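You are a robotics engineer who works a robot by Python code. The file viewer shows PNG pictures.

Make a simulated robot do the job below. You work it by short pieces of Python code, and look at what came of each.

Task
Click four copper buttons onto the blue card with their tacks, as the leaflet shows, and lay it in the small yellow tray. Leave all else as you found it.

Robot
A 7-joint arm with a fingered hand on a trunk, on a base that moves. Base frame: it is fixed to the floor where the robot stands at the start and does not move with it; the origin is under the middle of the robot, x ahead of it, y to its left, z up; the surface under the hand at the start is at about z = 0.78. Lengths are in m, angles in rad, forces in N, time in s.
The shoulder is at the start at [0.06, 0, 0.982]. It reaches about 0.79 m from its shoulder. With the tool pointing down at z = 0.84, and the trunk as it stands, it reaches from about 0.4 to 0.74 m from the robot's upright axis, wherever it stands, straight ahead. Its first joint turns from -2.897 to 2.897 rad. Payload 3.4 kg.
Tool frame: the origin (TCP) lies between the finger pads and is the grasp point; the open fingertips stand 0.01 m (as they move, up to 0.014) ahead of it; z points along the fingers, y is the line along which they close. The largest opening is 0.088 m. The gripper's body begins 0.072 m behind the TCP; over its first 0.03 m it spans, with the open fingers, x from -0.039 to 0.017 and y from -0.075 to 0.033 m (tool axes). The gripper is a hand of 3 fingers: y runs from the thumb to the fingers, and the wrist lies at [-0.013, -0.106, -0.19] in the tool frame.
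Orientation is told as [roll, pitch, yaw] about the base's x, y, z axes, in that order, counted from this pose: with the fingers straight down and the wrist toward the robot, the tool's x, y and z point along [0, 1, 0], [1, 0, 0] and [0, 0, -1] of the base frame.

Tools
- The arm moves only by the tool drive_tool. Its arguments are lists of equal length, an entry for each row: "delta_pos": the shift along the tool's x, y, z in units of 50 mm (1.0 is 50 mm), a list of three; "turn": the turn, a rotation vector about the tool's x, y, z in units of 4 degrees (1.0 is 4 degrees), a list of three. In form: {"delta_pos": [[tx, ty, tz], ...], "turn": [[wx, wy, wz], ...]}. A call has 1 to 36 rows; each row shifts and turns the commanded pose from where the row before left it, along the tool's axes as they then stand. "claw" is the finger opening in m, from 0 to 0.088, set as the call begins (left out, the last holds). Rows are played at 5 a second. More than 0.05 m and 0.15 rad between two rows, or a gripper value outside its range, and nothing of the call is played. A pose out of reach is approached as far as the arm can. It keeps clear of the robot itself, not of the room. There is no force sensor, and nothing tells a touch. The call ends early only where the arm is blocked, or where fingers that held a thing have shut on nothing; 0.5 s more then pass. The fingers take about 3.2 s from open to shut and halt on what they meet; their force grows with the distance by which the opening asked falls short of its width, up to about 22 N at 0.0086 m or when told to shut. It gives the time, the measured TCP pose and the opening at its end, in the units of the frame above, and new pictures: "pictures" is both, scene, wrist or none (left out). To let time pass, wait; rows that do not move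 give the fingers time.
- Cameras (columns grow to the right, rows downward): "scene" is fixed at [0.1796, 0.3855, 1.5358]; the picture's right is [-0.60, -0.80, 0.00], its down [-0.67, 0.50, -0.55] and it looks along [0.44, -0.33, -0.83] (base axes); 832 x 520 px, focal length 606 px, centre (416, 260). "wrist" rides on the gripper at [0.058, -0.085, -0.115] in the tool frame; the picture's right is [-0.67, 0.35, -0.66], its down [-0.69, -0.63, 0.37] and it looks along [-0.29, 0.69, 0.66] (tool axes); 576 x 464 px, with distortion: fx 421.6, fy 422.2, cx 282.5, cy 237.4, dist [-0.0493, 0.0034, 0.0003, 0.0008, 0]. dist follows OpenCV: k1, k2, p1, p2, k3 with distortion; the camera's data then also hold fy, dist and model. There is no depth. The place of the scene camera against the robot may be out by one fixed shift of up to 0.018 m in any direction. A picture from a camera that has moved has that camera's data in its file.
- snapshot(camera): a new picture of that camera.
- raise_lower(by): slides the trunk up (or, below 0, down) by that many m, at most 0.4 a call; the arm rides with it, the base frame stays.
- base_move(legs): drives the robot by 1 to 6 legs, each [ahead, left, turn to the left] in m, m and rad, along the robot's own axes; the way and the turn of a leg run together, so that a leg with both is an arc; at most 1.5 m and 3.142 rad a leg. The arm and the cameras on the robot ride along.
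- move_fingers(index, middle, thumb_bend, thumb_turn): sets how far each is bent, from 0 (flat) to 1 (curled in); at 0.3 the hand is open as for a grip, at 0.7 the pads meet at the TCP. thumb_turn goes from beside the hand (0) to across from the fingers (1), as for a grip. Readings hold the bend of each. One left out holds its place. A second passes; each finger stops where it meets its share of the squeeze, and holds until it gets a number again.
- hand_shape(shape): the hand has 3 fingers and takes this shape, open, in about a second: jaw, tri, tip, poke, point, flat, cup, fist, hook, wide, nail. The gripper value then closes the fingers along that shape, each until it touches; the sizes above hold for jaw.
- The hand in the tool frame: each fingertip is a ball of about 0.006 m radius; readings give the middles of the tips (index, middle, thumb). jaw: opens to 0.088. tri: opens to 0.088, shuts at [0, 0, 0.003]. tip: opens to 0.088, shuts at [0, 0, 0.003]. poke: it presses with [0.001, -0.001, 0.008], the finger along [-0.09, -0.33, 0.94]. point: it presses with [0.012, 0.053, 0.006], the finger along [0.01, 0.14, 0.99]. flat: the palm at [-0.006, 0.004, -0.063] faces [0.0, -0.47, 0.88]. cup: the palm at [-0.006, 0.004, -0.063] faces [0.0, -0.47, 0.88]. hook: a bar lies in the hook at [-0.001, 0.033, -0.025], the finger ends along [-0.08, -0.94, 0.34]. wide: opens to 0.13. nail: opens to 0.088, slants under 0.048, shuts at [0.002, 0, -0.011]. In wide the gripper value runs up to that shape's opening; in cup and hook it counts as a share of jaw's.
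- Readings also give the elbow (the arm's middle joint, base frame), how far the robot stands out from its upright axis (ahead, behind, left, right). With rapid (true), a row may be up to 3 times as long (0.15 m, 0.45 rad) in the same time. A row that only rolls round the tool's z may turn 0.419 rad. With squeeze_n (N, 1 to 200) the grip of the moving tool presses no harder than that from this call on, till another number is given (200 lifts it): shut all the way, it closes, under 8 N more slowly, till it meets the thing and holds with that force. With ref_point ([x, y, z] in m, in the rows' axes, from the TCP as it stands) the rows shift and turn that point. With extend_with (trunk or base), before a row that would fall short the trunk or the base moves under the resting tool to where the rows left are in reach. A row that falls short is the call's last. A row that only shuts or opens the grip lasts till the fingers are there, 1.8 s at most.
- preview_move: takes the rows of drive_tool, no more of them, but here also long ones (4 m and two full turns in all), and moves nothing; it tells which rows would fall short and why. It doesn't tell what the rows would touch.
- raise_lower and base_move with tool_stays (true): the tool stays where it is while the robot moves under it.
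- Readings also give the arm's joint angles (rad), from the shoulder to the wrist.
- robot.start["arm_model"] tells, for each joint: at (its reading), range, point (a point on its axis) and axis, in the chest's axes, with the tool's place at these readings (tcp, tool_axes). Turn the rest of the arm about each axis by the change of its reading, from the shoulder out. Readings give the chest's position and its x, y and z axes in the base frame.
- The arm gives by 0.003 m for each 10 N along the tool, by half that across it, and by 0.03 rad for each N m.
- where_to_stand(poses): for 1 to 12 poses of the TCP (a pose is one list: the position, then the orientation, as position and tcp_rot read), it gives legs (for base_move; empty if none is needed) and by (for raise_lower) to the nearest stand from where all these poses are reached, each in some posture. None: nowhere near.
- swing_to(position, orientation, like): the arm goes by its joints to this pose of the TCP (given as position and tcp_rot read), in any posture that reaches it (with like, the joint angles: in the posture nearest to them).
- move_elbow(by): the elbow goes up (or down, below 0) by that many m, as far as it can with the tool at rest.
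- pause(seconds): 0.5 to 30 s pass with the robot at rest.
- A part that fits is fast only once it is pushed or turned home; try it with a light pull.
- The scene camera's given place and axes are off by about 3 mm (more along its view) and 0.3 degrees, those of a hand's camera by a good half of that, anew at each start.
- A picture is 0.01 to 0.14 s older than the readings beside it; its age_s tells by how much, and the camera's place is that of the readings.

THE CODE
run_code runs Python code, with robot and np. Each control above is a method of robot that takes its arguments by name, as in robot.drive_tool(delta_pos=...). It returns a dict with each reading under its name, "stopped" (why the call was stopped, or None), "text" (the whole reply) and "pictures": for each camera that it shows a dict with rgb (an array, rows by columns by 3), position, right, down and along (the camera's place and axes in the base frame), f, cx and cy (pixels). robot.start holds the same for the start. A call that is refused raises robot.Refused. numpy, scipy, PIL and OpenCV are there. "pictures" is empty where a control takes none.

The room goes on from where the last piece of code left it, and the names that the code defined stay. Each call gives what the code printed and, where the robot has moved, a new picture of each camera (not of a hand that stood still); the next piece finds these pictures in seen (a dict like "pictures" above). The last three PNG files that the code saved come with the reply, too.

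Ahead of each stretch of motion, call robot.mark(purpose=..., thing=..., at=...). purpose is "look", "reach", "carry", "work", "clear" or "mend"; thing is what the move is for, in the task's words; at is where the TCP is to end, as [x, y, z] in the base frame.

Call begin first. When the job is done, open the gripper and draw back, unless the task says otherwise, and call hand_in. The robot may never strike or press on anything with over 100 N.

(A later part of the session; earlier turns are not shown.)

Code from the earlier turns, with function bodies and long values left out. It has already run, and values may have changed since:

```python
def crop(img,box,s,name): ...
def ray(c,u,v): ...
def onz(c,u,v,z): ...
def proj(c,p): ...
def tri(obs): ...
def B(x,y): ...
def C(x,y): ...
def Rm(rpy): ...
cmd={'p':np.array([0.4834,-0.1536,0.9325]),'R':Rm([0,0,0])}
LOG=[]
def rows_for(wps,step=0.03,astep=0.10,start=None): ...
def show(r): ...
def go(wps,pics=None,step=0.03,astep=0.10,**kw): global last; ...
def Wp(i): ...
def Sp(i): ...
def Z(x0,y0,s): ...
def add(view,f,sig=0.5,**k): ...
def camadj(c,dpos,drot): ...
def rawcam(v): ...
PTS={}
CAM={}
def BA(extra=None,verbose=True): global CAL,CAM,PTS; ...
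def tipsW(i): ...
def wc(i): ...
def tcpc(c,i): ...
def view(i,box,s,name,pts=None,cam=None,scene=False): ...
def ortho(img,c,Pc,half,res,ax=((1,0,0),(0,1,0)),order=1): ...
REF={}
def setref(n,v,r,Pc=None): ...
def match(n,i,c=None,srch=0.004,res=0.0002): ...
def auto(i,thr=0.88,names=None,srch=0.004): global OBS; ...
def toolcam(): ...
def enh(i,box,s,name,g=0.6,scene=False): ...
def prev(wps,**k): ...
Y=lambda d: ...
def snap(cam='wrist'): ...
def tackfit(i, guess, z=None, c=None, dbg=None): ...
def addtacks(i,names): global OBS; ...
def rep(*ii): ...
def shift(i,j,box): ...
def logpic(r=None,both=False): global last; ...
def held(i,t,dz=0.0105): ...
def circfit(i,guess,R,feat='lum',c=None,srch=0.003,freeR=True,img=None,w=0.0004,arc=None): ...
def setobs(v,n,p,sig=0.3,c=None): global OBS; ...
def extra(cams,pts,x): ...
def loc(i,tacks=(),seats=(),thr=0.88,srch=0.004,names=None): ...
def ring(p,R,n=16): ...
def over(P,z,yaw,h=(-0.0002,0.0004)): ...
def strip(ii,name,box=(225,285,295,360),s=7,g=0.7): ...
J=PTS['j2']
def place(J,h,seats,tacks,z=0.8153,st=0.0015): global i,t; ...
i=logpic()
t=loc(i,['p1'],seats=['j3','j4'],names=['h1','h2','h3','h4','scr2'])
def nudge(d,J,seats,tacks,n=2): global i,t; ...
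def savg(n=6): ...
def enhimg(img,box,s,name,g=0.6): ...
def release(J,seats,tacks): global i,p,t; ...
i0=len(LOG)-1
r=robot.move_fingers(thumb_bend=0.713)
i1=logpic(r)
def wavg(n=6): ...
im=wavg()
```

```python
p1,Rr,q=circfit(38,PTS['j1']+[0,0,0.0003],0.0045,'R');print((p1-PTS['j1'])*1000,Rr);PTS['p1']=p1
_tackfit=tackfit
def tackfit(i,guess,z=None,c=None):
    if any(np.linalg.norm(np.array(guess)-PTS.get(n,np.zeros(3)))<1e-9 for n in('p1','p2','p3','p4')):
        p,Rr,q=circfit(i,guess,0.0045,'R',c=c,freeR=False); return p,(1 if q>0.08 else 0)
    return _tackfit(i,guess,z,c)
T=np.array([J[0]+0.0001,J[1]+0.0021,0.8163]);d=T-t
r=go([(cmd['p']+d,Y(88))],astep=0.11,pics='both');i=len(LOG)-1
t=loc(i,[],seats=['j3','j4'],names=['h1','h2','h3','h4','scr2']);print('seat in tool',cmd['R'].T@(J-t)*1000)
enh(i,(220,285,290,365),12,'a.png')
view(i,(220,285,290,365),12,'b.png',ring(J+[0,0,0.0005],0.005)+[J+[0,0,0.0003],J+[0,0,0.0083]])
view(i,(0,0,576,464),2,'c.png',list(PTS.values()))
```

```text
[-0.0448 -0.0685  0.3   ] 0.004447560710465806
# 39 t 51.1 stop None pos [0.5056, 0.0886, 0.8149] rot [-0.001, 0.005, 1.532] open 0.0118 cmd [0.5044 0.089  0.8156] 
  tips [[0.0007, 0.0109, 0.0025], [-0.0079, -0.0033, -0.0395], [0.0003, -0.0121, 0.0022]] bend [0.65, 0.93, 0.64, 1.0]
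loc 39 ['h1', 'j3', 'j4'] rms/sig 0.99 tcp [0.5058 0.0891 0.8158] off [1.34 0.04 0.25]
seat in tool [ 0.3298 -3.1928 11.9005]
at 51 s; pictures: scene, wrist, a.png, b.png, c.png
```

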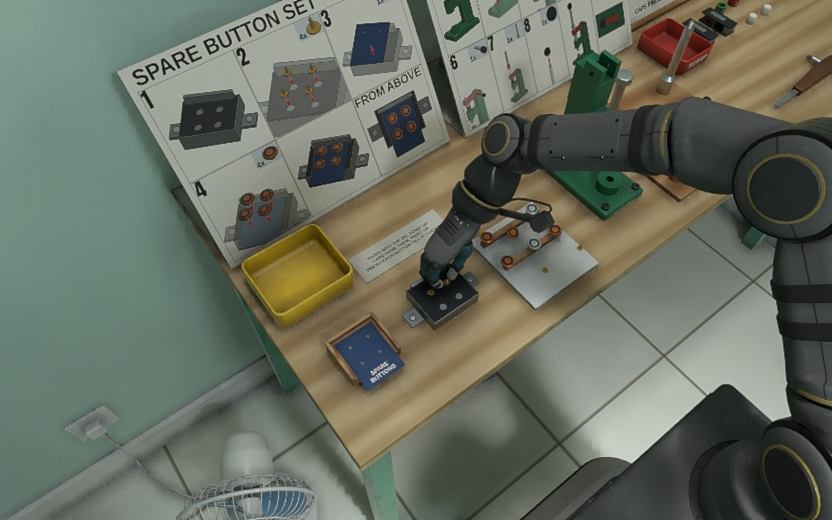

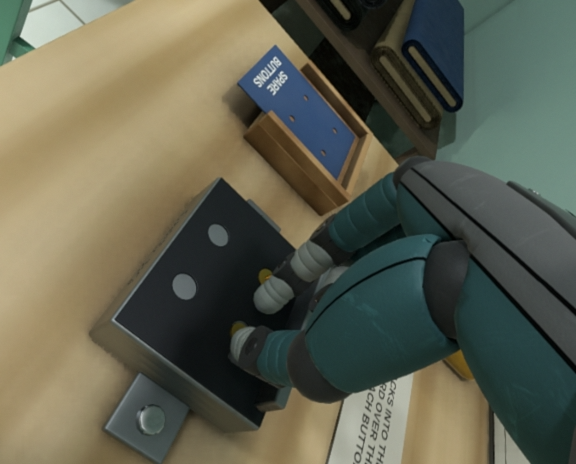

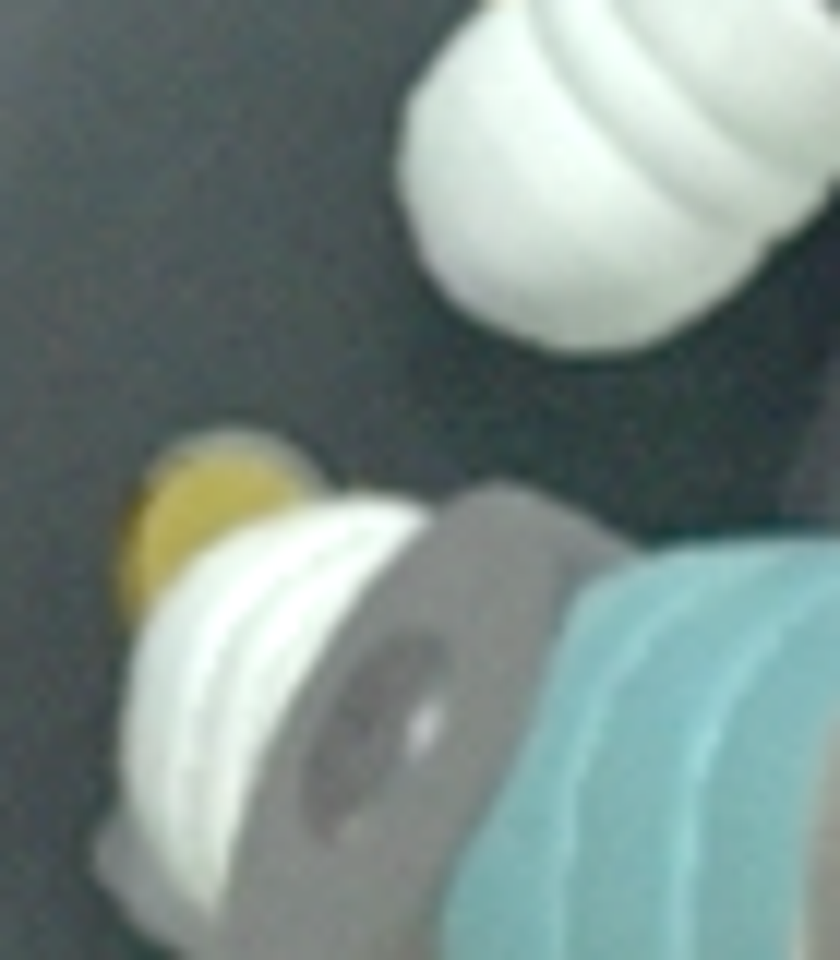

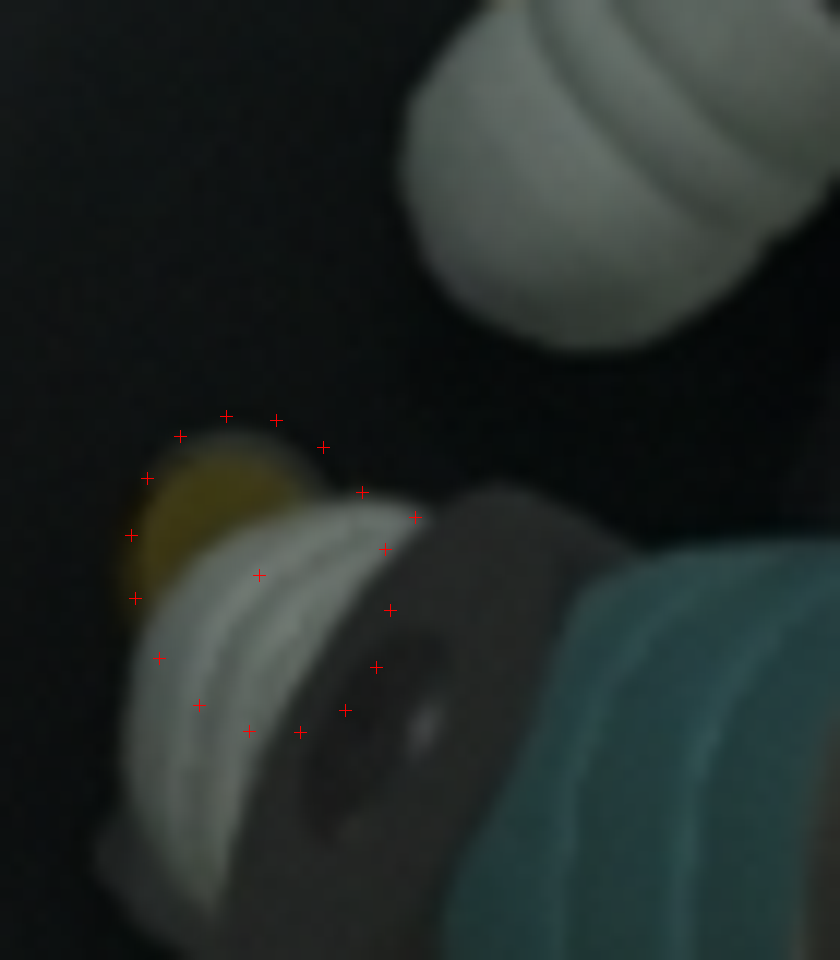

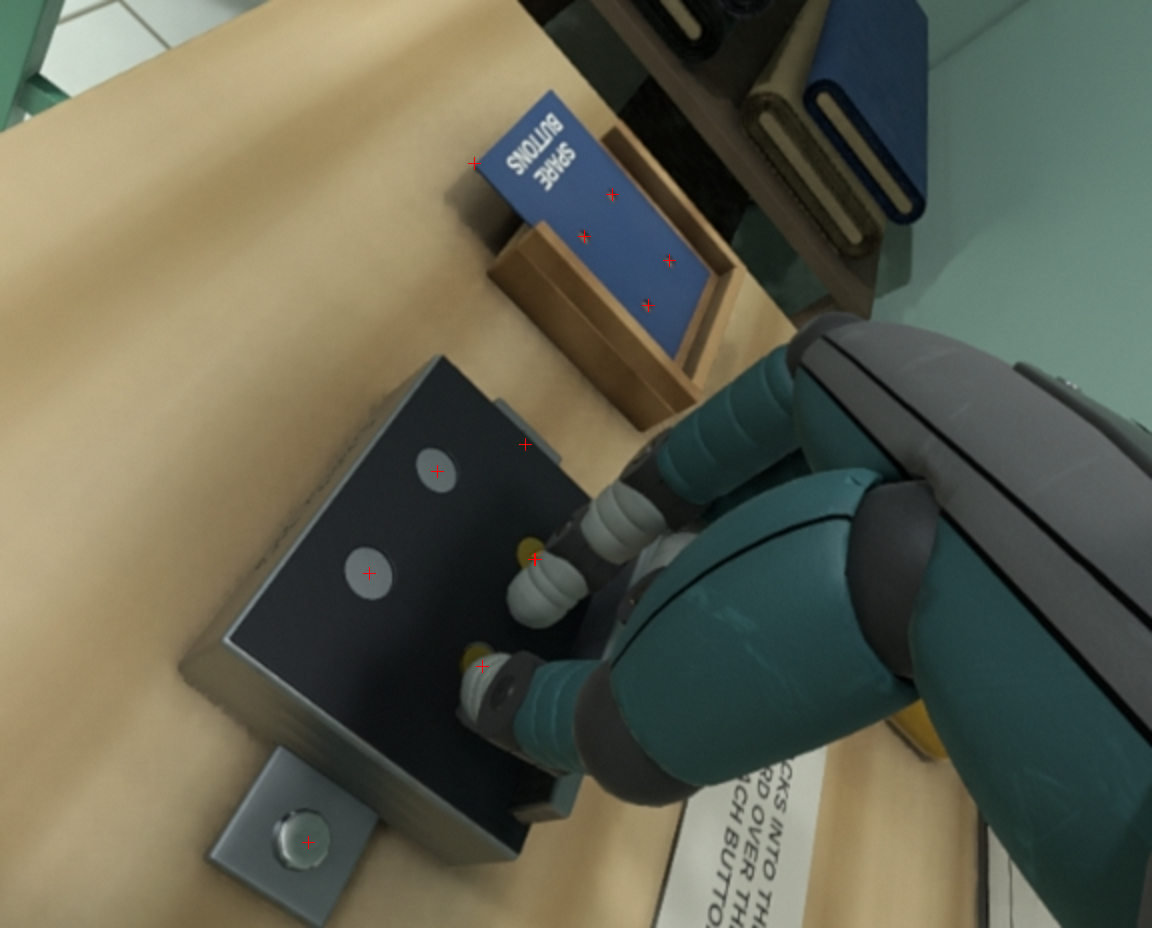

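```python
r=go([(cmd['p'],)]*2,claw=0.0068,pics='wrist');i=len(LOG)-1
t=loc(i,[],seats=['j3','j4'],names=['h1','h2','h3','h4','scr2']);print('seat in tool',cmd['R'].T@(J-t)*1000)
print('thumb',shift(39,i,(245,332,280,360)))
strip([39,i],'a.png',box=(220,305,270,360),s=12)
```

```text
# 40 t 52.3 stop None pos [0.5066, 0.0892, 0.8145] rot [-0.003, 0.002, 1.53] open 0.009 cmd [0.5044 0.089  0.8156] 
  tips [[0.0009, 0.009, 0.0031], [-0.0067, -0.0035, -0.0385], [0.0004, -0.0103, 0.0015]] bend [0.67, 0.93, 0.66, 1.0]
loc 40 ['h1', 'h2', 'h3', 'h4', 'j3', 'j4'] rms/sig 1.14 tcp [0.5065 0.0885 0.8165] off [ 2.1  -0.51  0.9 ]
seat in tool [ 1.1046 -2.6745 12.545 ]
thumb (array([ 1.733 , -5.3866]), 0.99)
at 52 s; pictures: scene, wrist, a.png
```

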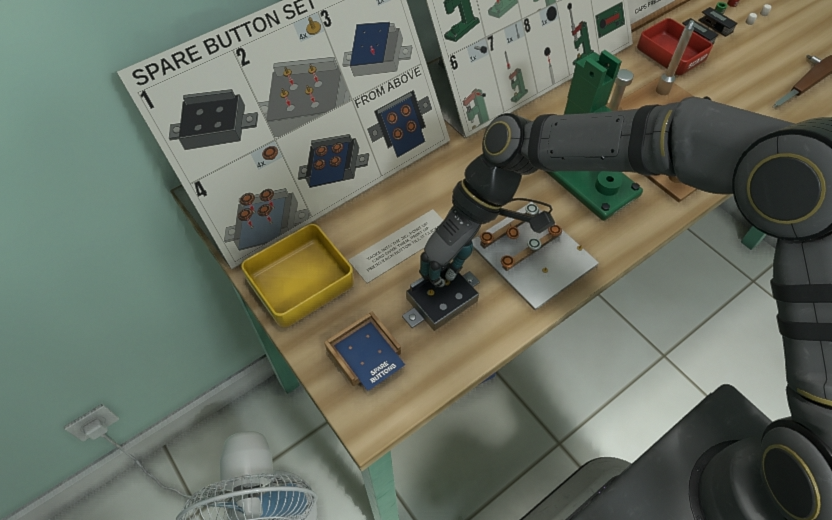

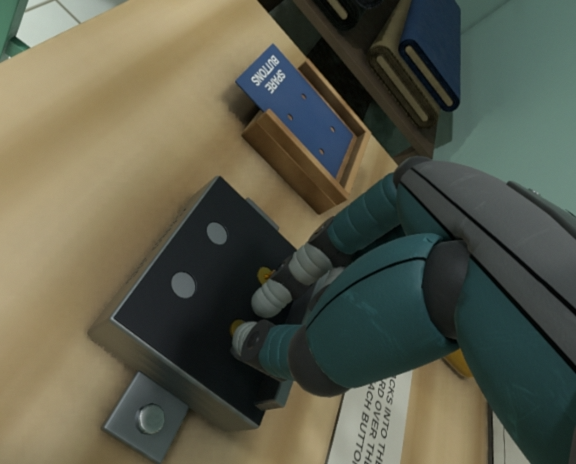

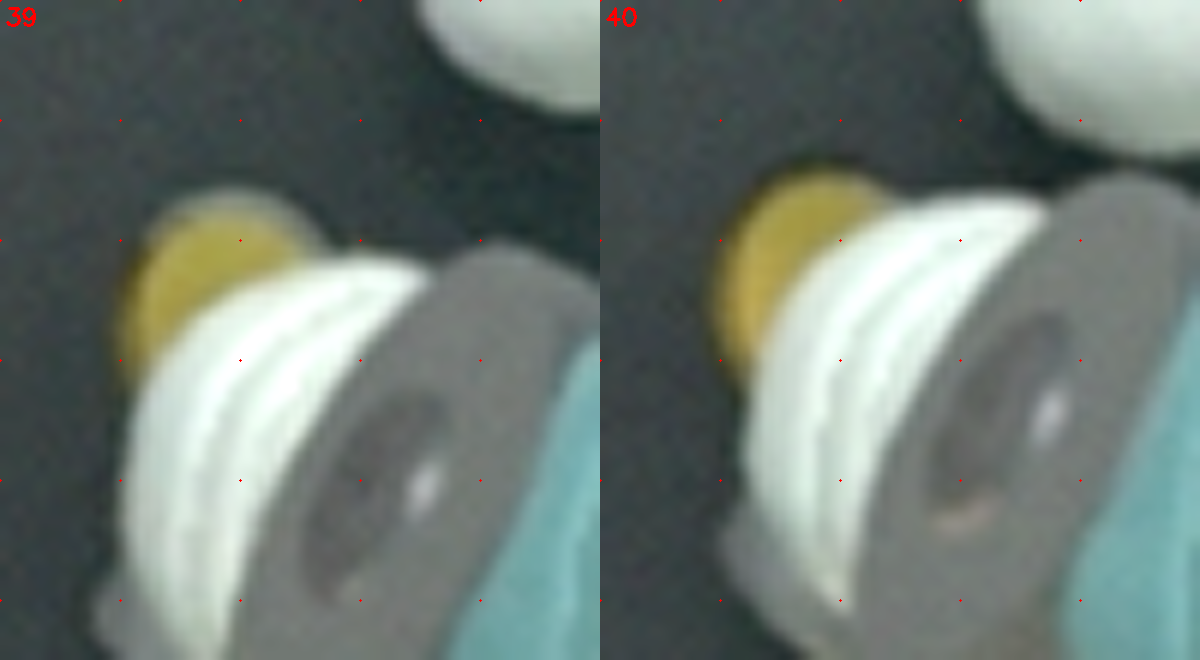

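```python
REF.pop('j2')
T=over(PTS['t1b'],0.8002,45)
OFF=np.array([0.0006,0.0003,0.0012])
robot.mark(purpose='reach',thing='third tack',at=T.tolist())
r=go([(cmd['p']+[0,-0.001,0.002],),(cmd['p']+[0,-0.002,0.014],None,0.007),(cmd['p']+[-0.012,-0.015,0.02],Y(82)),([0.448,-0.025,0.828],Y(50),0.035),(T+[0,0,0.012]-OFF,Y(45),0.015)],claw=0.010,astep=0.12,pics='wrist')
i=len(LOG)-1
t=loc(i,['t4'],seats=['j3'])
p,q=tackfit(i,PTS['t1b']);print(p,q,PTS['t1b'])
view(i,(190,0,310,90),9,'a.png',[PTS[k]+[0,0,z] for k in('j1','j2') for z in(0.0003,0.0083)])
```

```text
# 41 t 55.1 stop None pos [0.4414, -0.0497, 0.8119] rot [-0.001, 0.0, 0.782] open 0.0126 cmd [ 0.4406 -0.0482  0.811 ] 
  tips [[0.0011, 0.0117, 0.0032], [-0.0067, -0.0035, -0.0385], [-0.0001, -0.0107, 0.0021]] bend [0.65, 0.93, 0.65, 1.0]
loc 41 ['b3', 's1', 'x2', 'j3'] rms/sig 0.77 tcp [ 0.4416 -0.049   0.8124] off [ 1.03 -0.79  1.38]
[ 0.4416 -0.048   0.7896] 0.28091633319854736 [ 0.4416 -0.0478  0.7896]
at 55 s; pictures: scene, wrist, a.png
```

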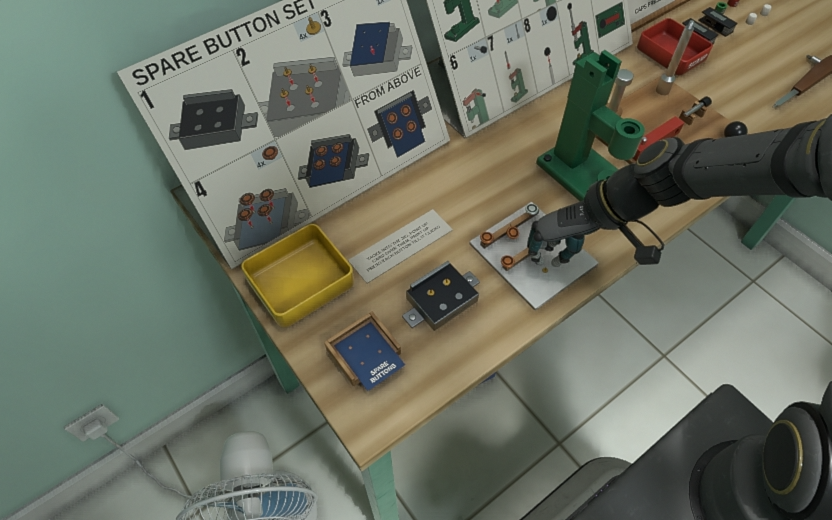

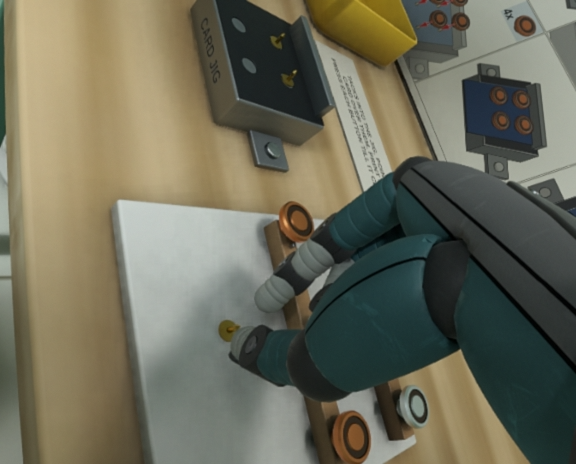

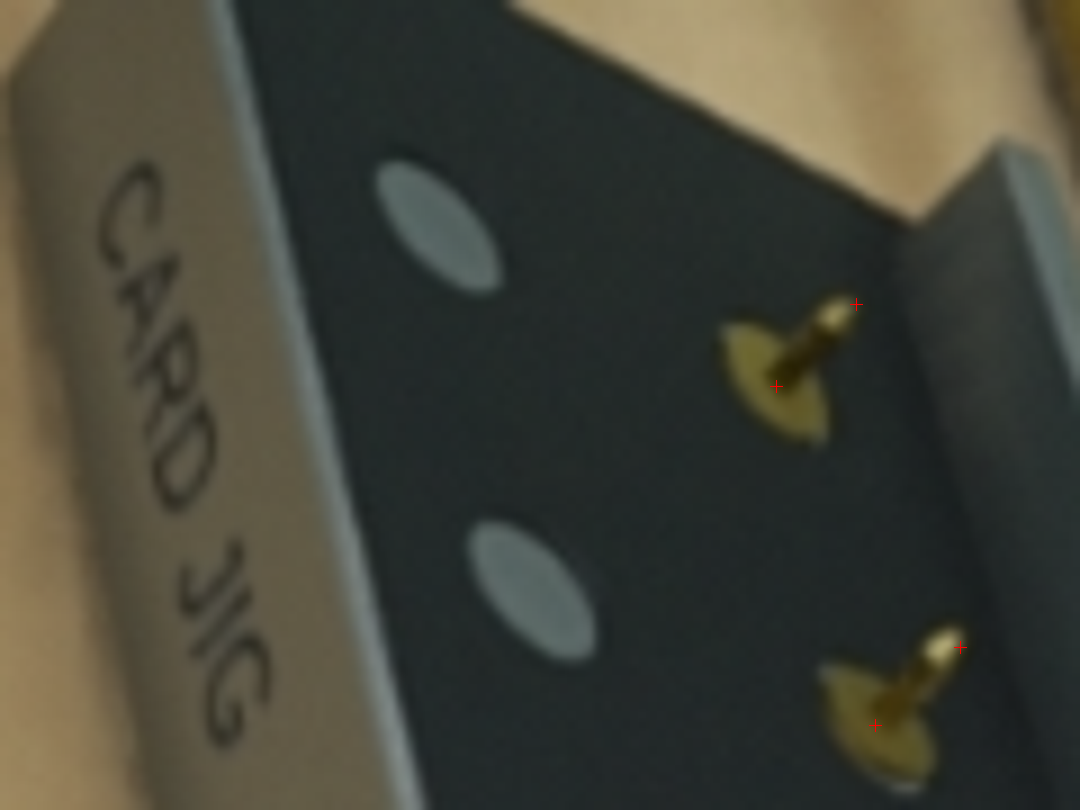

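```python
T=over(p,0.8002,45);d=T-t;print(d)
r=go([(cmd['p']+[d[0],d[1],d[2]*0.6],None,0.004),(cmd['p']+d,None,0.0025)],pics='wrist')
i=len(LOG)-1
t=loc(i,seats=['j3'])
p,q=tackfit(i,PTS['t1b']);print(q,'in tool',cmd['R'].T@(p-t)*1000,'px',proj(CAM[i],p),'ref',proj(CAM[13],PTS['t3']))
strip([11,21,i],'a.png',s=6)
```

```text
[-0.0004  0.0008 -0.0122]
# 42 t 56.3 stop None pos [0.44, -0.0489, 0.7995] rot [-0.002, 0.001, 0.784] open 0.0126 cmd [ 0.4402 -0.0473  0.7988] 
  tips [[0.0011, 0.0117, 0.0032], [-0.0067, -0.0035, -0.0385], [-0.0001, -0.0107, 0.0021]] bend [0.65, 0.93, 0.65, 1.0]
loc 42 ['s1', 'x2', 'j3'] rms/sig 0.44 tcp [ 0.4404 -0.0481  0.7997] off [ 0.19 -0.75  0.93]
0.1943737119436264 in tool [-0.7812  0.6278 10.1292] px [249.4349 325.7252] ref [248.6255 323.1043]
at 56 s; pictures: scene, wrist, a.png
```

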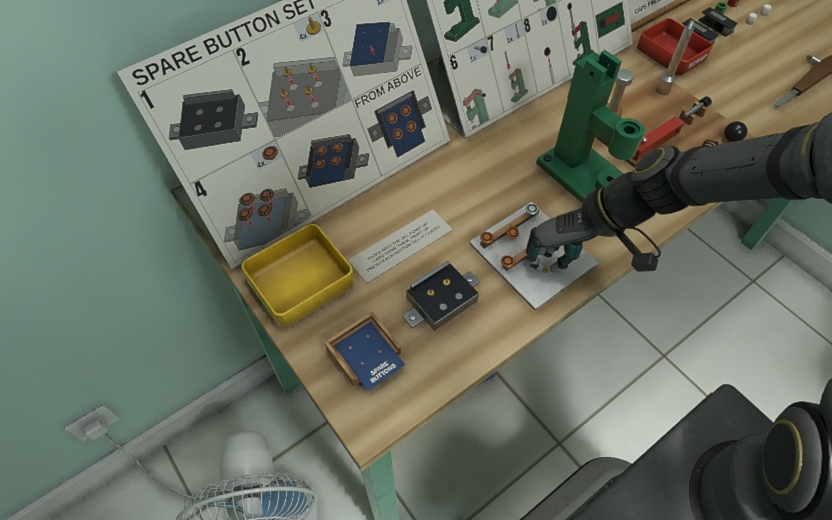

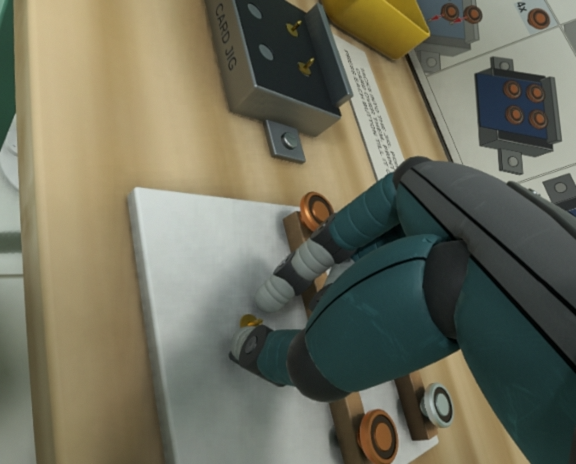

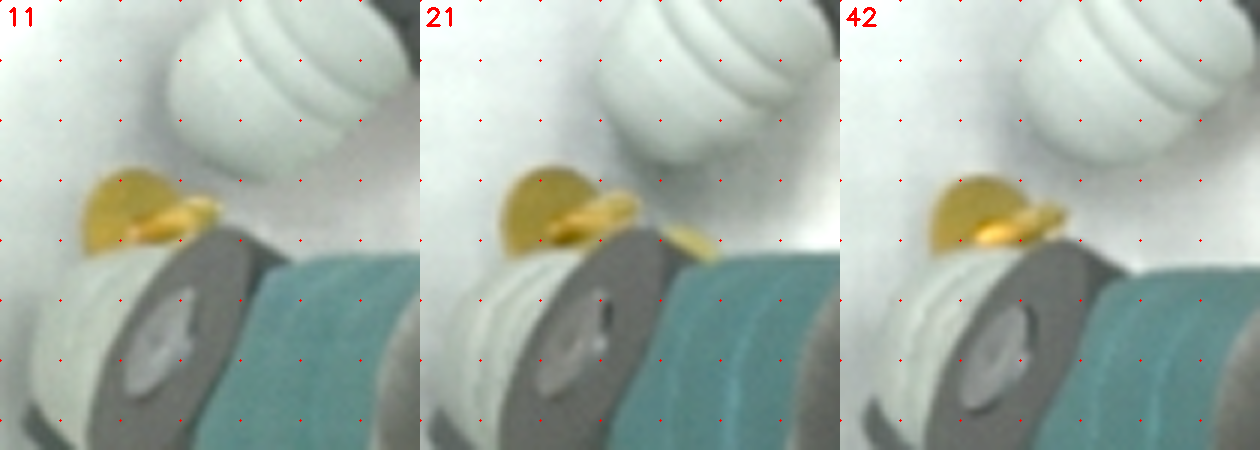

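```python
q=cmd['p']+[0.00045,-0.0004,0.0005]
r=go([(q,),(q,)],claw=0.006,pics='wrist');i0=len(LOG)-1
t=loc(i0,seats=['j3']);e=cmd['R'].T@(p-t)*1000;print('in tool',e)
def nip():
    global i,t
    go([(cmd['p'],)],claw=0.002)
    r=robot.move_fingers(thumb_bend=0.713); i1=logpic(r)
    robot.mark(purpose='carry',thing=THING,at=DEST)
    go([(cmd['p']+[0,0,0.006],)],step=0.003,pics='wrist');i=len(LOG)-1
    t=loc(i,seats=['j3']);print(held(i,t))
    strip([i0,i1,i],'a.png',s=6)
THING='third tack';DEST=[0.4774,0.1138,0.816]
if abs(e[0]+0.1)<0.8 and 10.1<e[2]<11.2: nip()
```

```text
# 43 t 57.7 stop None pos [0.4405, -0.0491, 0.7994] rot [-0.002, 0.001, 0.784] open 0.0073 cmd [ 0.4406 -0.0477  0.7993] 
  tips [[0.0007, 0.0079, 0.0029], [-0.0083, -0.0027, -0.0398], [0.0002, -0.0089, 0.0018]] bend [0.68, 0.93, 0.67, 1.0]
loc 43 ['s1', 'x2', 'j3'] rms/sig 0.72 tcp [ 0.4411 -0.0484  0.8009] off [ 0.44 -0.65  1.55]
in tool [-0.0751  0.3422 11.2513]
at 58 s; pictures: scene, wrist
```

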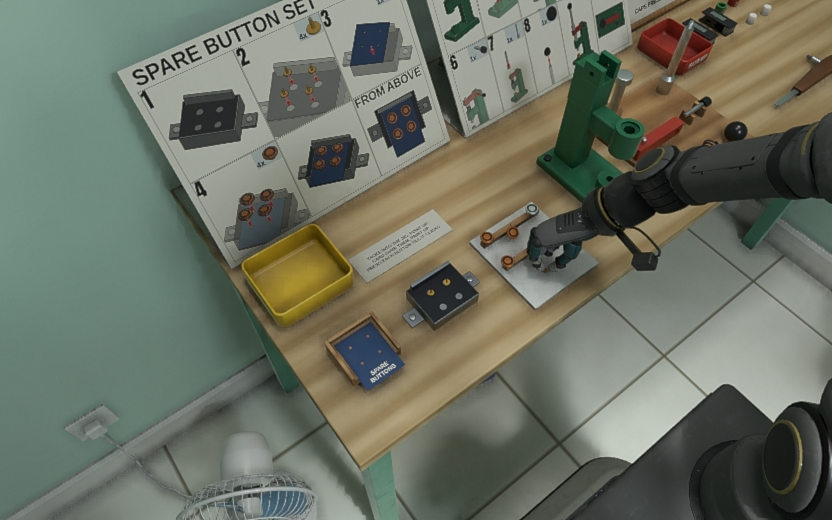

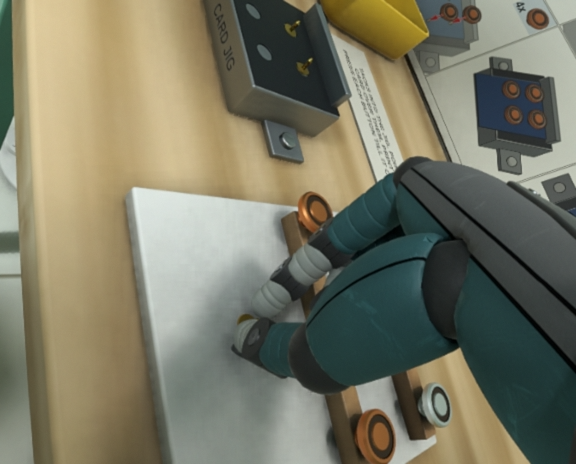

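```python
def nip(d=(0,0,0)):
    global i,t
    go([(cmd['p']+np.array(d)/1000,)],claw=0.002)
    r=robot.move_fingers(thumb_bend=0.713); i1=logpic(r); loc(i1,seats=['j3'])
    robot.mark(purpose='carry',thing=THING,at=DEST)
    go([(cmd['p']+[0,0,0.006],)],step=0.003,pics='wrist');i=len(LOG)-1
    t=loc(i,seats=['j3']);print(held(i,t))
    strip([i0,i1,i],'a.png',s=6)
nip([0,0,-0.5])
```

```text
# 44 t 59.3 stop None pos [0.4424, -0.0493, 0.799] rot [-0.002, 0.001, 0.784] open 0.0042 cmd [ 0.4406 -0.0477  0.7988] 
  tips [[0.0011, 0.0053, 0.0032], [-0.0068, -0.003, -0.0411], [0.0005, -0.0069, 0.0023]] bend [0.7, 0.94, 0.68, 1.0]
# 45 t 60.3 stop None pos [0.442, -0.0492, 0.7991] rot [-0.002, 0.001, 0.784] open 0.0 cmd [ 0.4406 -0.0477  0.7988] 
  tips [[0.0007, 0.0056, 0.0026], [-0.0072, -0.0022, -0.0421], [-0.0005, -0.0073, 0.0042]] bend [0.7, 0.95, 0.7, 1.0]
loc 45 ['b3', 's1', 'x2', 'j3'] rms/sig 0.79 tcp [ 0.4412 -0.0486  0.7998] off [ 0.59 -0.85  0.98]
# 46 t 61.2 stop None pos [0.4406, -0.048, 0.805] rot [-0.002, 0.001, 0.784] open 0.0 cmd [ 0.4406 -0.0477  0.8048] 
  tips [[0.0017, 0.0051, 0.0028], [-0.0072, -0.0022, -0.0421], [-0.001, -0.0078, 0.0019]] bend [0.7, 0.95, 0.69, 1.0]
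loc 46 ['b3', 's1', 'x2', 'j3'] rms/sig 0.97 tcp [ 0.4411 -0.0485  0.8058] off [ 0.49 -0.74  0.95]
(array([ 0.0003, -0.0032,  0.0105]), np.float64(0.1289227306842804))
at 61 s; pictures: scene, wrist, a.png
```

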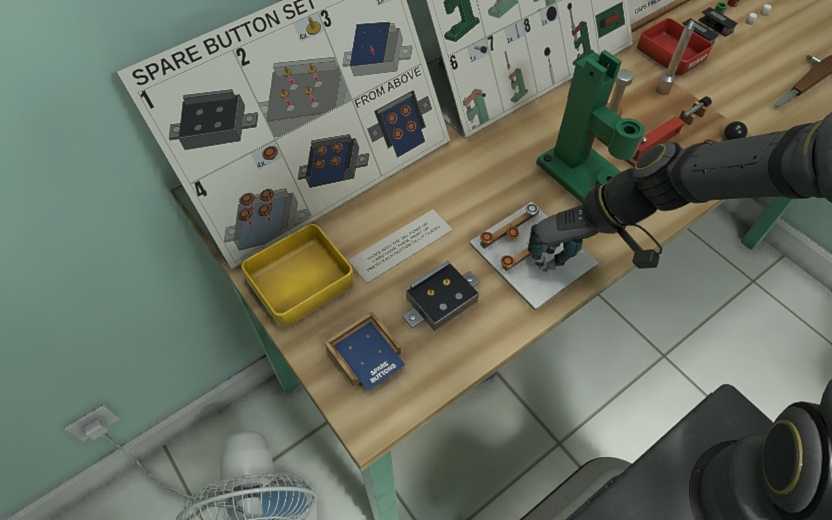

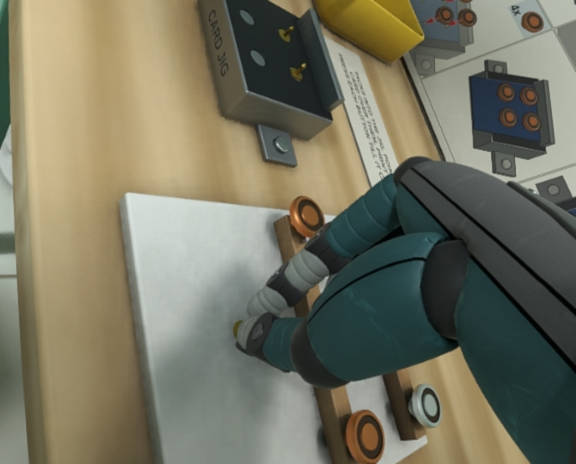

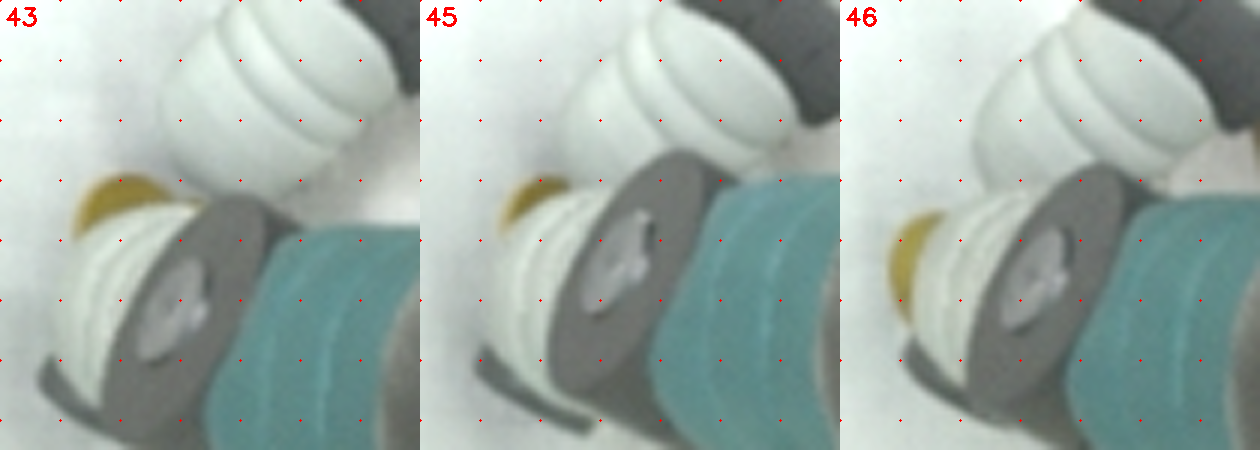

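```python
p,q=tackfit(i,PTS['t1b']);print(p,q)
T=over(p,0.8006,45);d=T-t;print(d)
robot.mark(purpose='mend',thing='third tack',at=T.tolist())
r=go([(cmd['p']+d,None,0.002),(cmd['p']+d,)],claw=0.006,pics='wrist')
i=i0=len(LOG)-1
t=loc(i,seats=['j3'])
p,q=tackfit(i,p);print(q,'in tool',cmd['R'].T@(p-t)*1000,'px',proj(CAM[i],p),'ref',proj(CAM[13],PTS['t3']))
strip([25,43,i],'a.png',s=6)
```

```text
[ 0.4429 -0.0497  0.7896] 0.13096724450588226
[ 0.0014 -0.0014 -0.0052]
# 47 t 62.2 stop None pos [0.443, -0.0504, 0.7997] rot [-0.002, 0.001, 0.784] open 0.0071 cmd [ 0.442  -0.0491  0.7996] 
  tips [[0.0013, 0.0098, 0.0029], [-0.0067, -0.0026, -0.0403], [-0.0012, -0.009, 0.0024]] bend [0.67, 0.93, 0.67, 1.0]
loc 47 ['b3', 'b4', 's1', 'x2', 'j3'] rms/sig 0.91 tcp [ 0.4425 -0.0496  0.8009] off [ 0.44 -0.45  1.27]
0.15679104626178741 in tool [-0.5576  0.2047 11.3052] px [246.599  326.9661] ref [248.6255 323.1043]
at 62 s; pictures: scene, wrist, a.png
```

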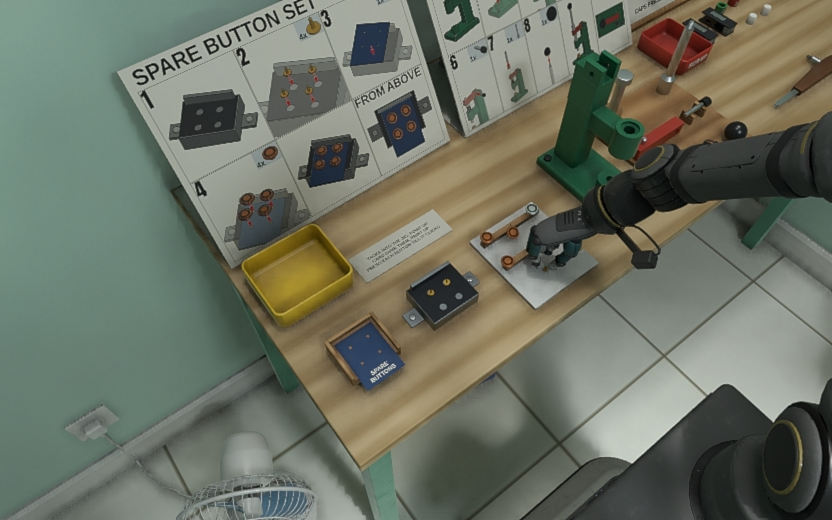

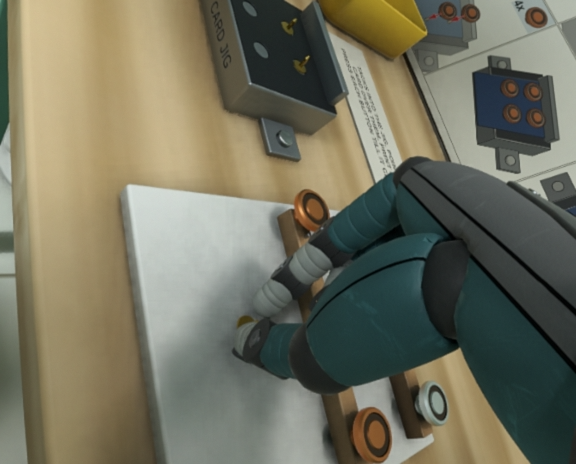

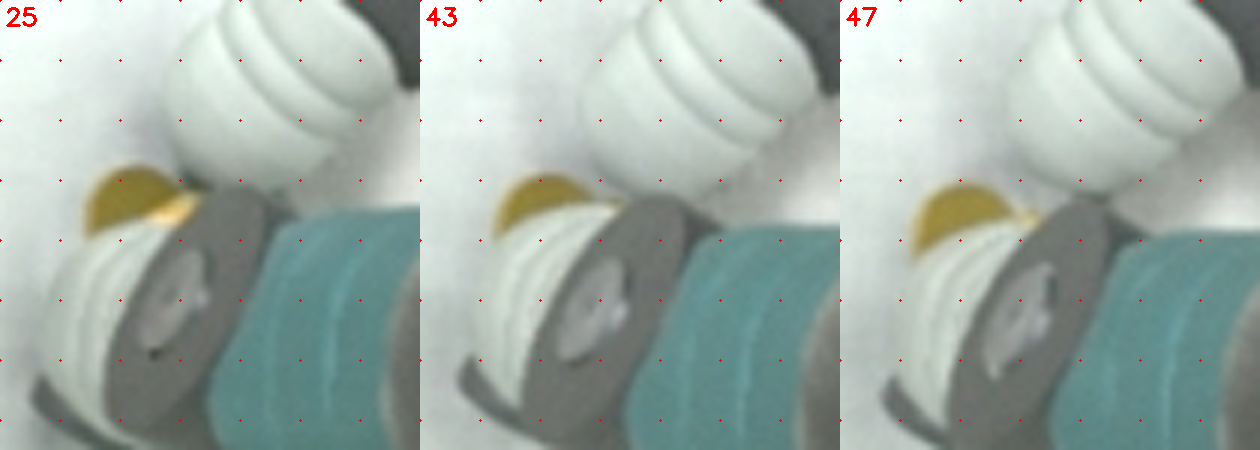

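```python
def nip(d=(0,0,0),**kw):
    global i,t
    go([(cmd['p']+np.array(d)/1000,)],claw=0.002,pics='wrist',**kw);i0=len(LOG)-1
    r=robot.move_fingers(thumb_bend=0.713); i1=logpic(r); loc(i1,seats=['j3'])
    robot.mark(purpose='carry',thing=THING,at=DEST)
    go([(cmd['p']+[0,0,0.005],)],step=0.0025,pics='wrist');i=len(LOG)-1
    t=loc(i,seats=['j3']);print(held(i,t))
    strip([i0,i1,i],'a.png',s=6)
nip()
```

```text
# 48 t 63.2 stop None pos [0.4429, -0.0503, 0.7998] rot [-0.002, 0.001, 0.784] open 0.0028 cmd [ 0.442  -0.0491  0.7996] 
  tips [[0.0003, 0.0061, 0.0029], [-0.0068, -0.0028, -0.0411], [0.0003, -0.0057, 0.0018]] bend [0.7, 0.94, 0.69, 1.0]
# 49 t 64.4 stop None pos [0.4434, -0.0507, 0.7999] rot [-0.002, 0.001, 0.784] open 0.0001 cmd [ 0.442  -0.0491  0.7996] 
  tips [[0.0003, 0.0061, 0.0029], [-0.0064, -0.0019, -0.0424], [0.0001, -0.0046, 0.0017]] bend [0.7, 0.95, 0.71, 1.0]
loc 49 ['b3', 'b4', 's1', 'x2', 'j3'] rms/sig 0.86 tcp [ 0.4429 -0.0498  0.801 ] off [ 0.86 -0.74  1.36]
# 50 t 65.2 stop None pos [0.4414, -0.0502, 0.8053] rot [-0.002, 0.001, 0.784] open 0.0001 cmd [ 0.442  -0.0491  0.8046] 
  tips [[0.0011, 0.0051, 0.003], [-0.0064, -0.0019, -0.0424], [-0.0002, -0.0056, 0.0018]] bend [0.7, 0.95, 0.71, 1.0]
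loc 50 ['b3', 's1', 'x2', 'j3'] rms/sig 0.86 tcp [ 0.4424 -0.0494  0.806 ] off [ 0.41 -0.25  1.31]
(array([-0.0005, -0.0028,  0.0105]), np.float64(0.037312109023332596))
at 65 s; pictures: scene, wrist, a.png
```

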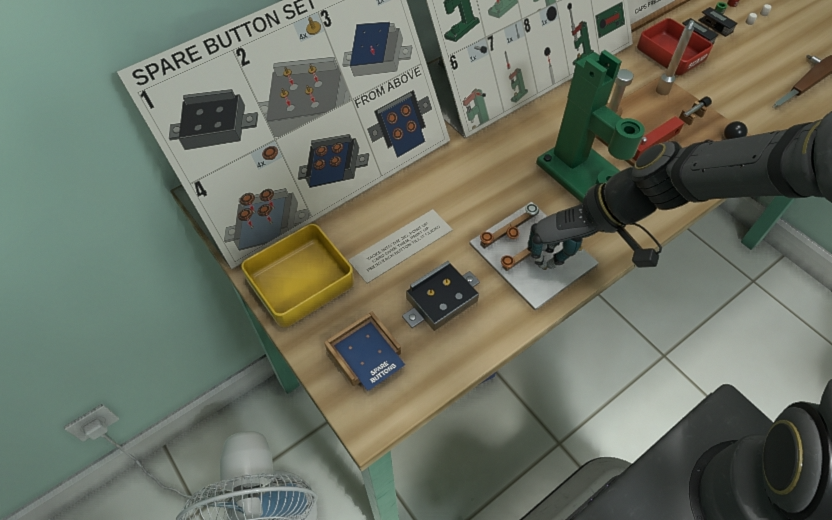

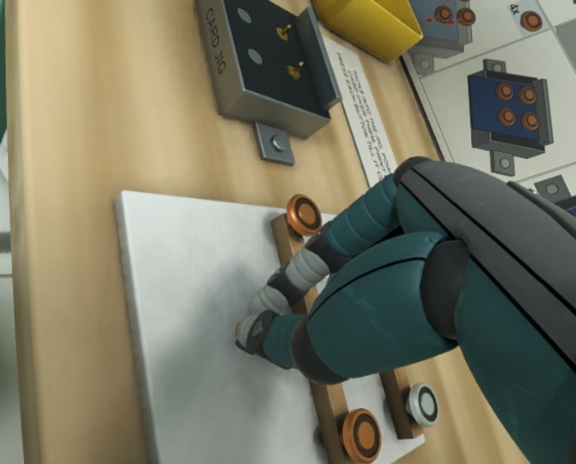

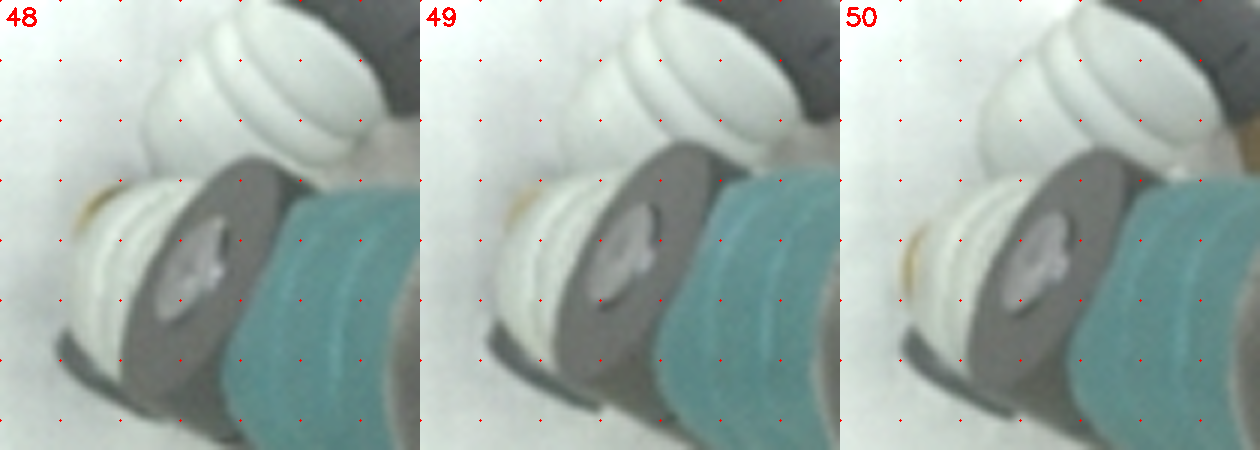

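```python
pe,q=tackfit(i,p+[0.0005,-0.0005,0]);print(pe,q,p)
pe=(pe+p+[0.0007,-0.0007,0])/2
T=over(pe,0.8001,45,(0.0005,0.0004));d=T-t;print(d)
robot.mark(purpose='mend',thing='third tack',at=T.tolist())
r=go([(cmd['p']+d,None,0.002),(cmd['p']+d,)],claw=0.008,pics='wrist')
i=i0=len(LOG)-1
t=loc(i,seats=['j3'])
p,q=tackfit(i,pe);print(p,q,'in tool',cmd['R'].T@(p-t)*1000,'px',proj(CAM[i],p),'ref',proj(CAM[13],PTS['t3']))
strip([12,25,i],'a.png',s=6)
```

```text
[ 0.4451 -0.051   0.7896] 0.036210980266332626 [ 0.443  -0.0498  0.7896]
[ 0.0021 -0.0021 -0.0059]
# 51 t 66.5 stop None pos [0.4444, -0.0523, 0.7989] rot [-0.002, 0.001, 0.784] open 0.0096 cmd [ 0.4441 -0.0512  0.7988] 
  tips [[0.0008, 0.009, 0.0032], [-0.0068, -0.0037, -0.0402], [-0.0002, -0.0119, 0.002]] bend [0.67, 0.93, 0.66, 1.0]
loc 51 ['b3', 'b4', 's1', 'x2', 'j3'] rms/sig 0.83 tcp [ 0.4446 -0.0519  0.7994] off [ 0.51 -0.76  0.6 ]
[ 0.4458 -0.051   0.7896] 0.2093852162361145 in tool [-0.2001  1.5128  9.7755] px [250.2728 322.0369] ref [248.6255 323.1043]
at 66 s; pictures: scene, wrist, a.png
```

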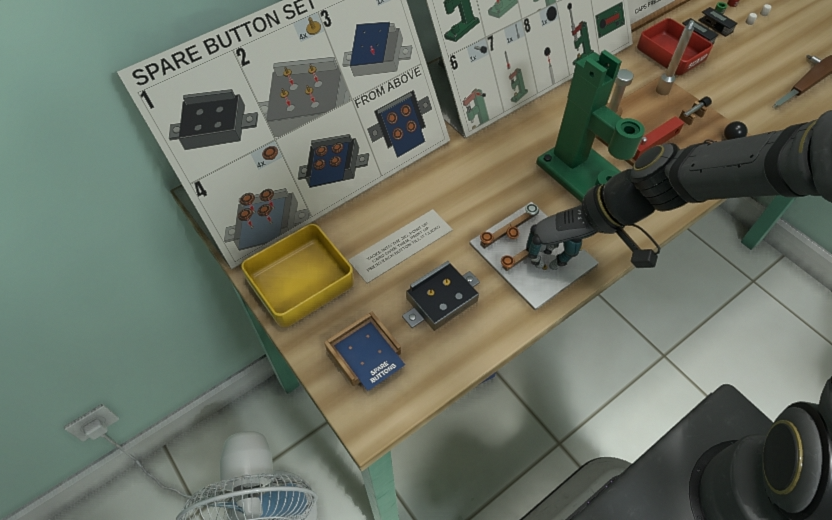

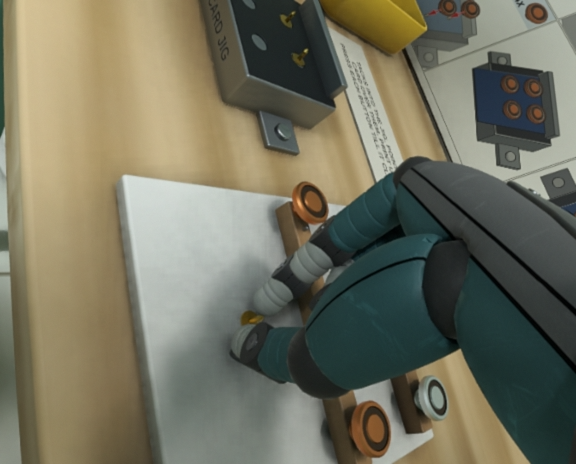

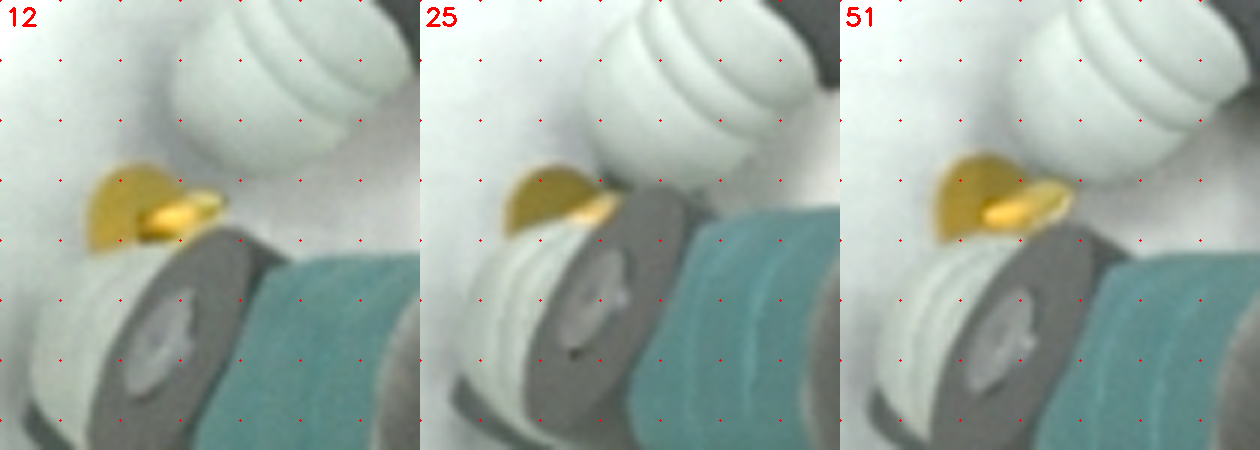

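```python
q=cmd['p']+[0.001,0.0001,0.0004]
r=go([(q,),(q,)],pics='wrist');i=i0=len(LOG)-1
t=loc(i,seats=['j3'])
p,q=tackfit(i,p);print(p,q,'in tool',cmd['R'].T@(p-t)*1000,'px',proj(CAM[i],p))
strip([12,25,i],'a.png',s=6)
```

```text
# 52 t 67.0 stop None pos [0.4443, -0.0534, 0.7993] rot [0.0, 0.001, 0.784] open 0.0096 cmd [ 0.4451 -0.0511  0.7992] 
  tips [[0.0008, 0.009, 0.0032], [-0.0068, -0.0037, -0.0402], [-0.0002, -0.0119, 0.002]] bend [0.67, 0.93, 0.66, 1.0]
loc 52 ['b3', 'b4', 's1', 'x2', 'j3'] rms/sig 0.75 tcp [ 0.445  -0.0525  0.7997] off [-0.09 -1.42  0.54]
[ 0.4459 -0.0511  0.7896] 0.22549067437648773 in tool [ 0.3458  1.5671 10.1123] px [247.8916 321.8339]
at 67 s; pictures: scene, wrist, a.png
```

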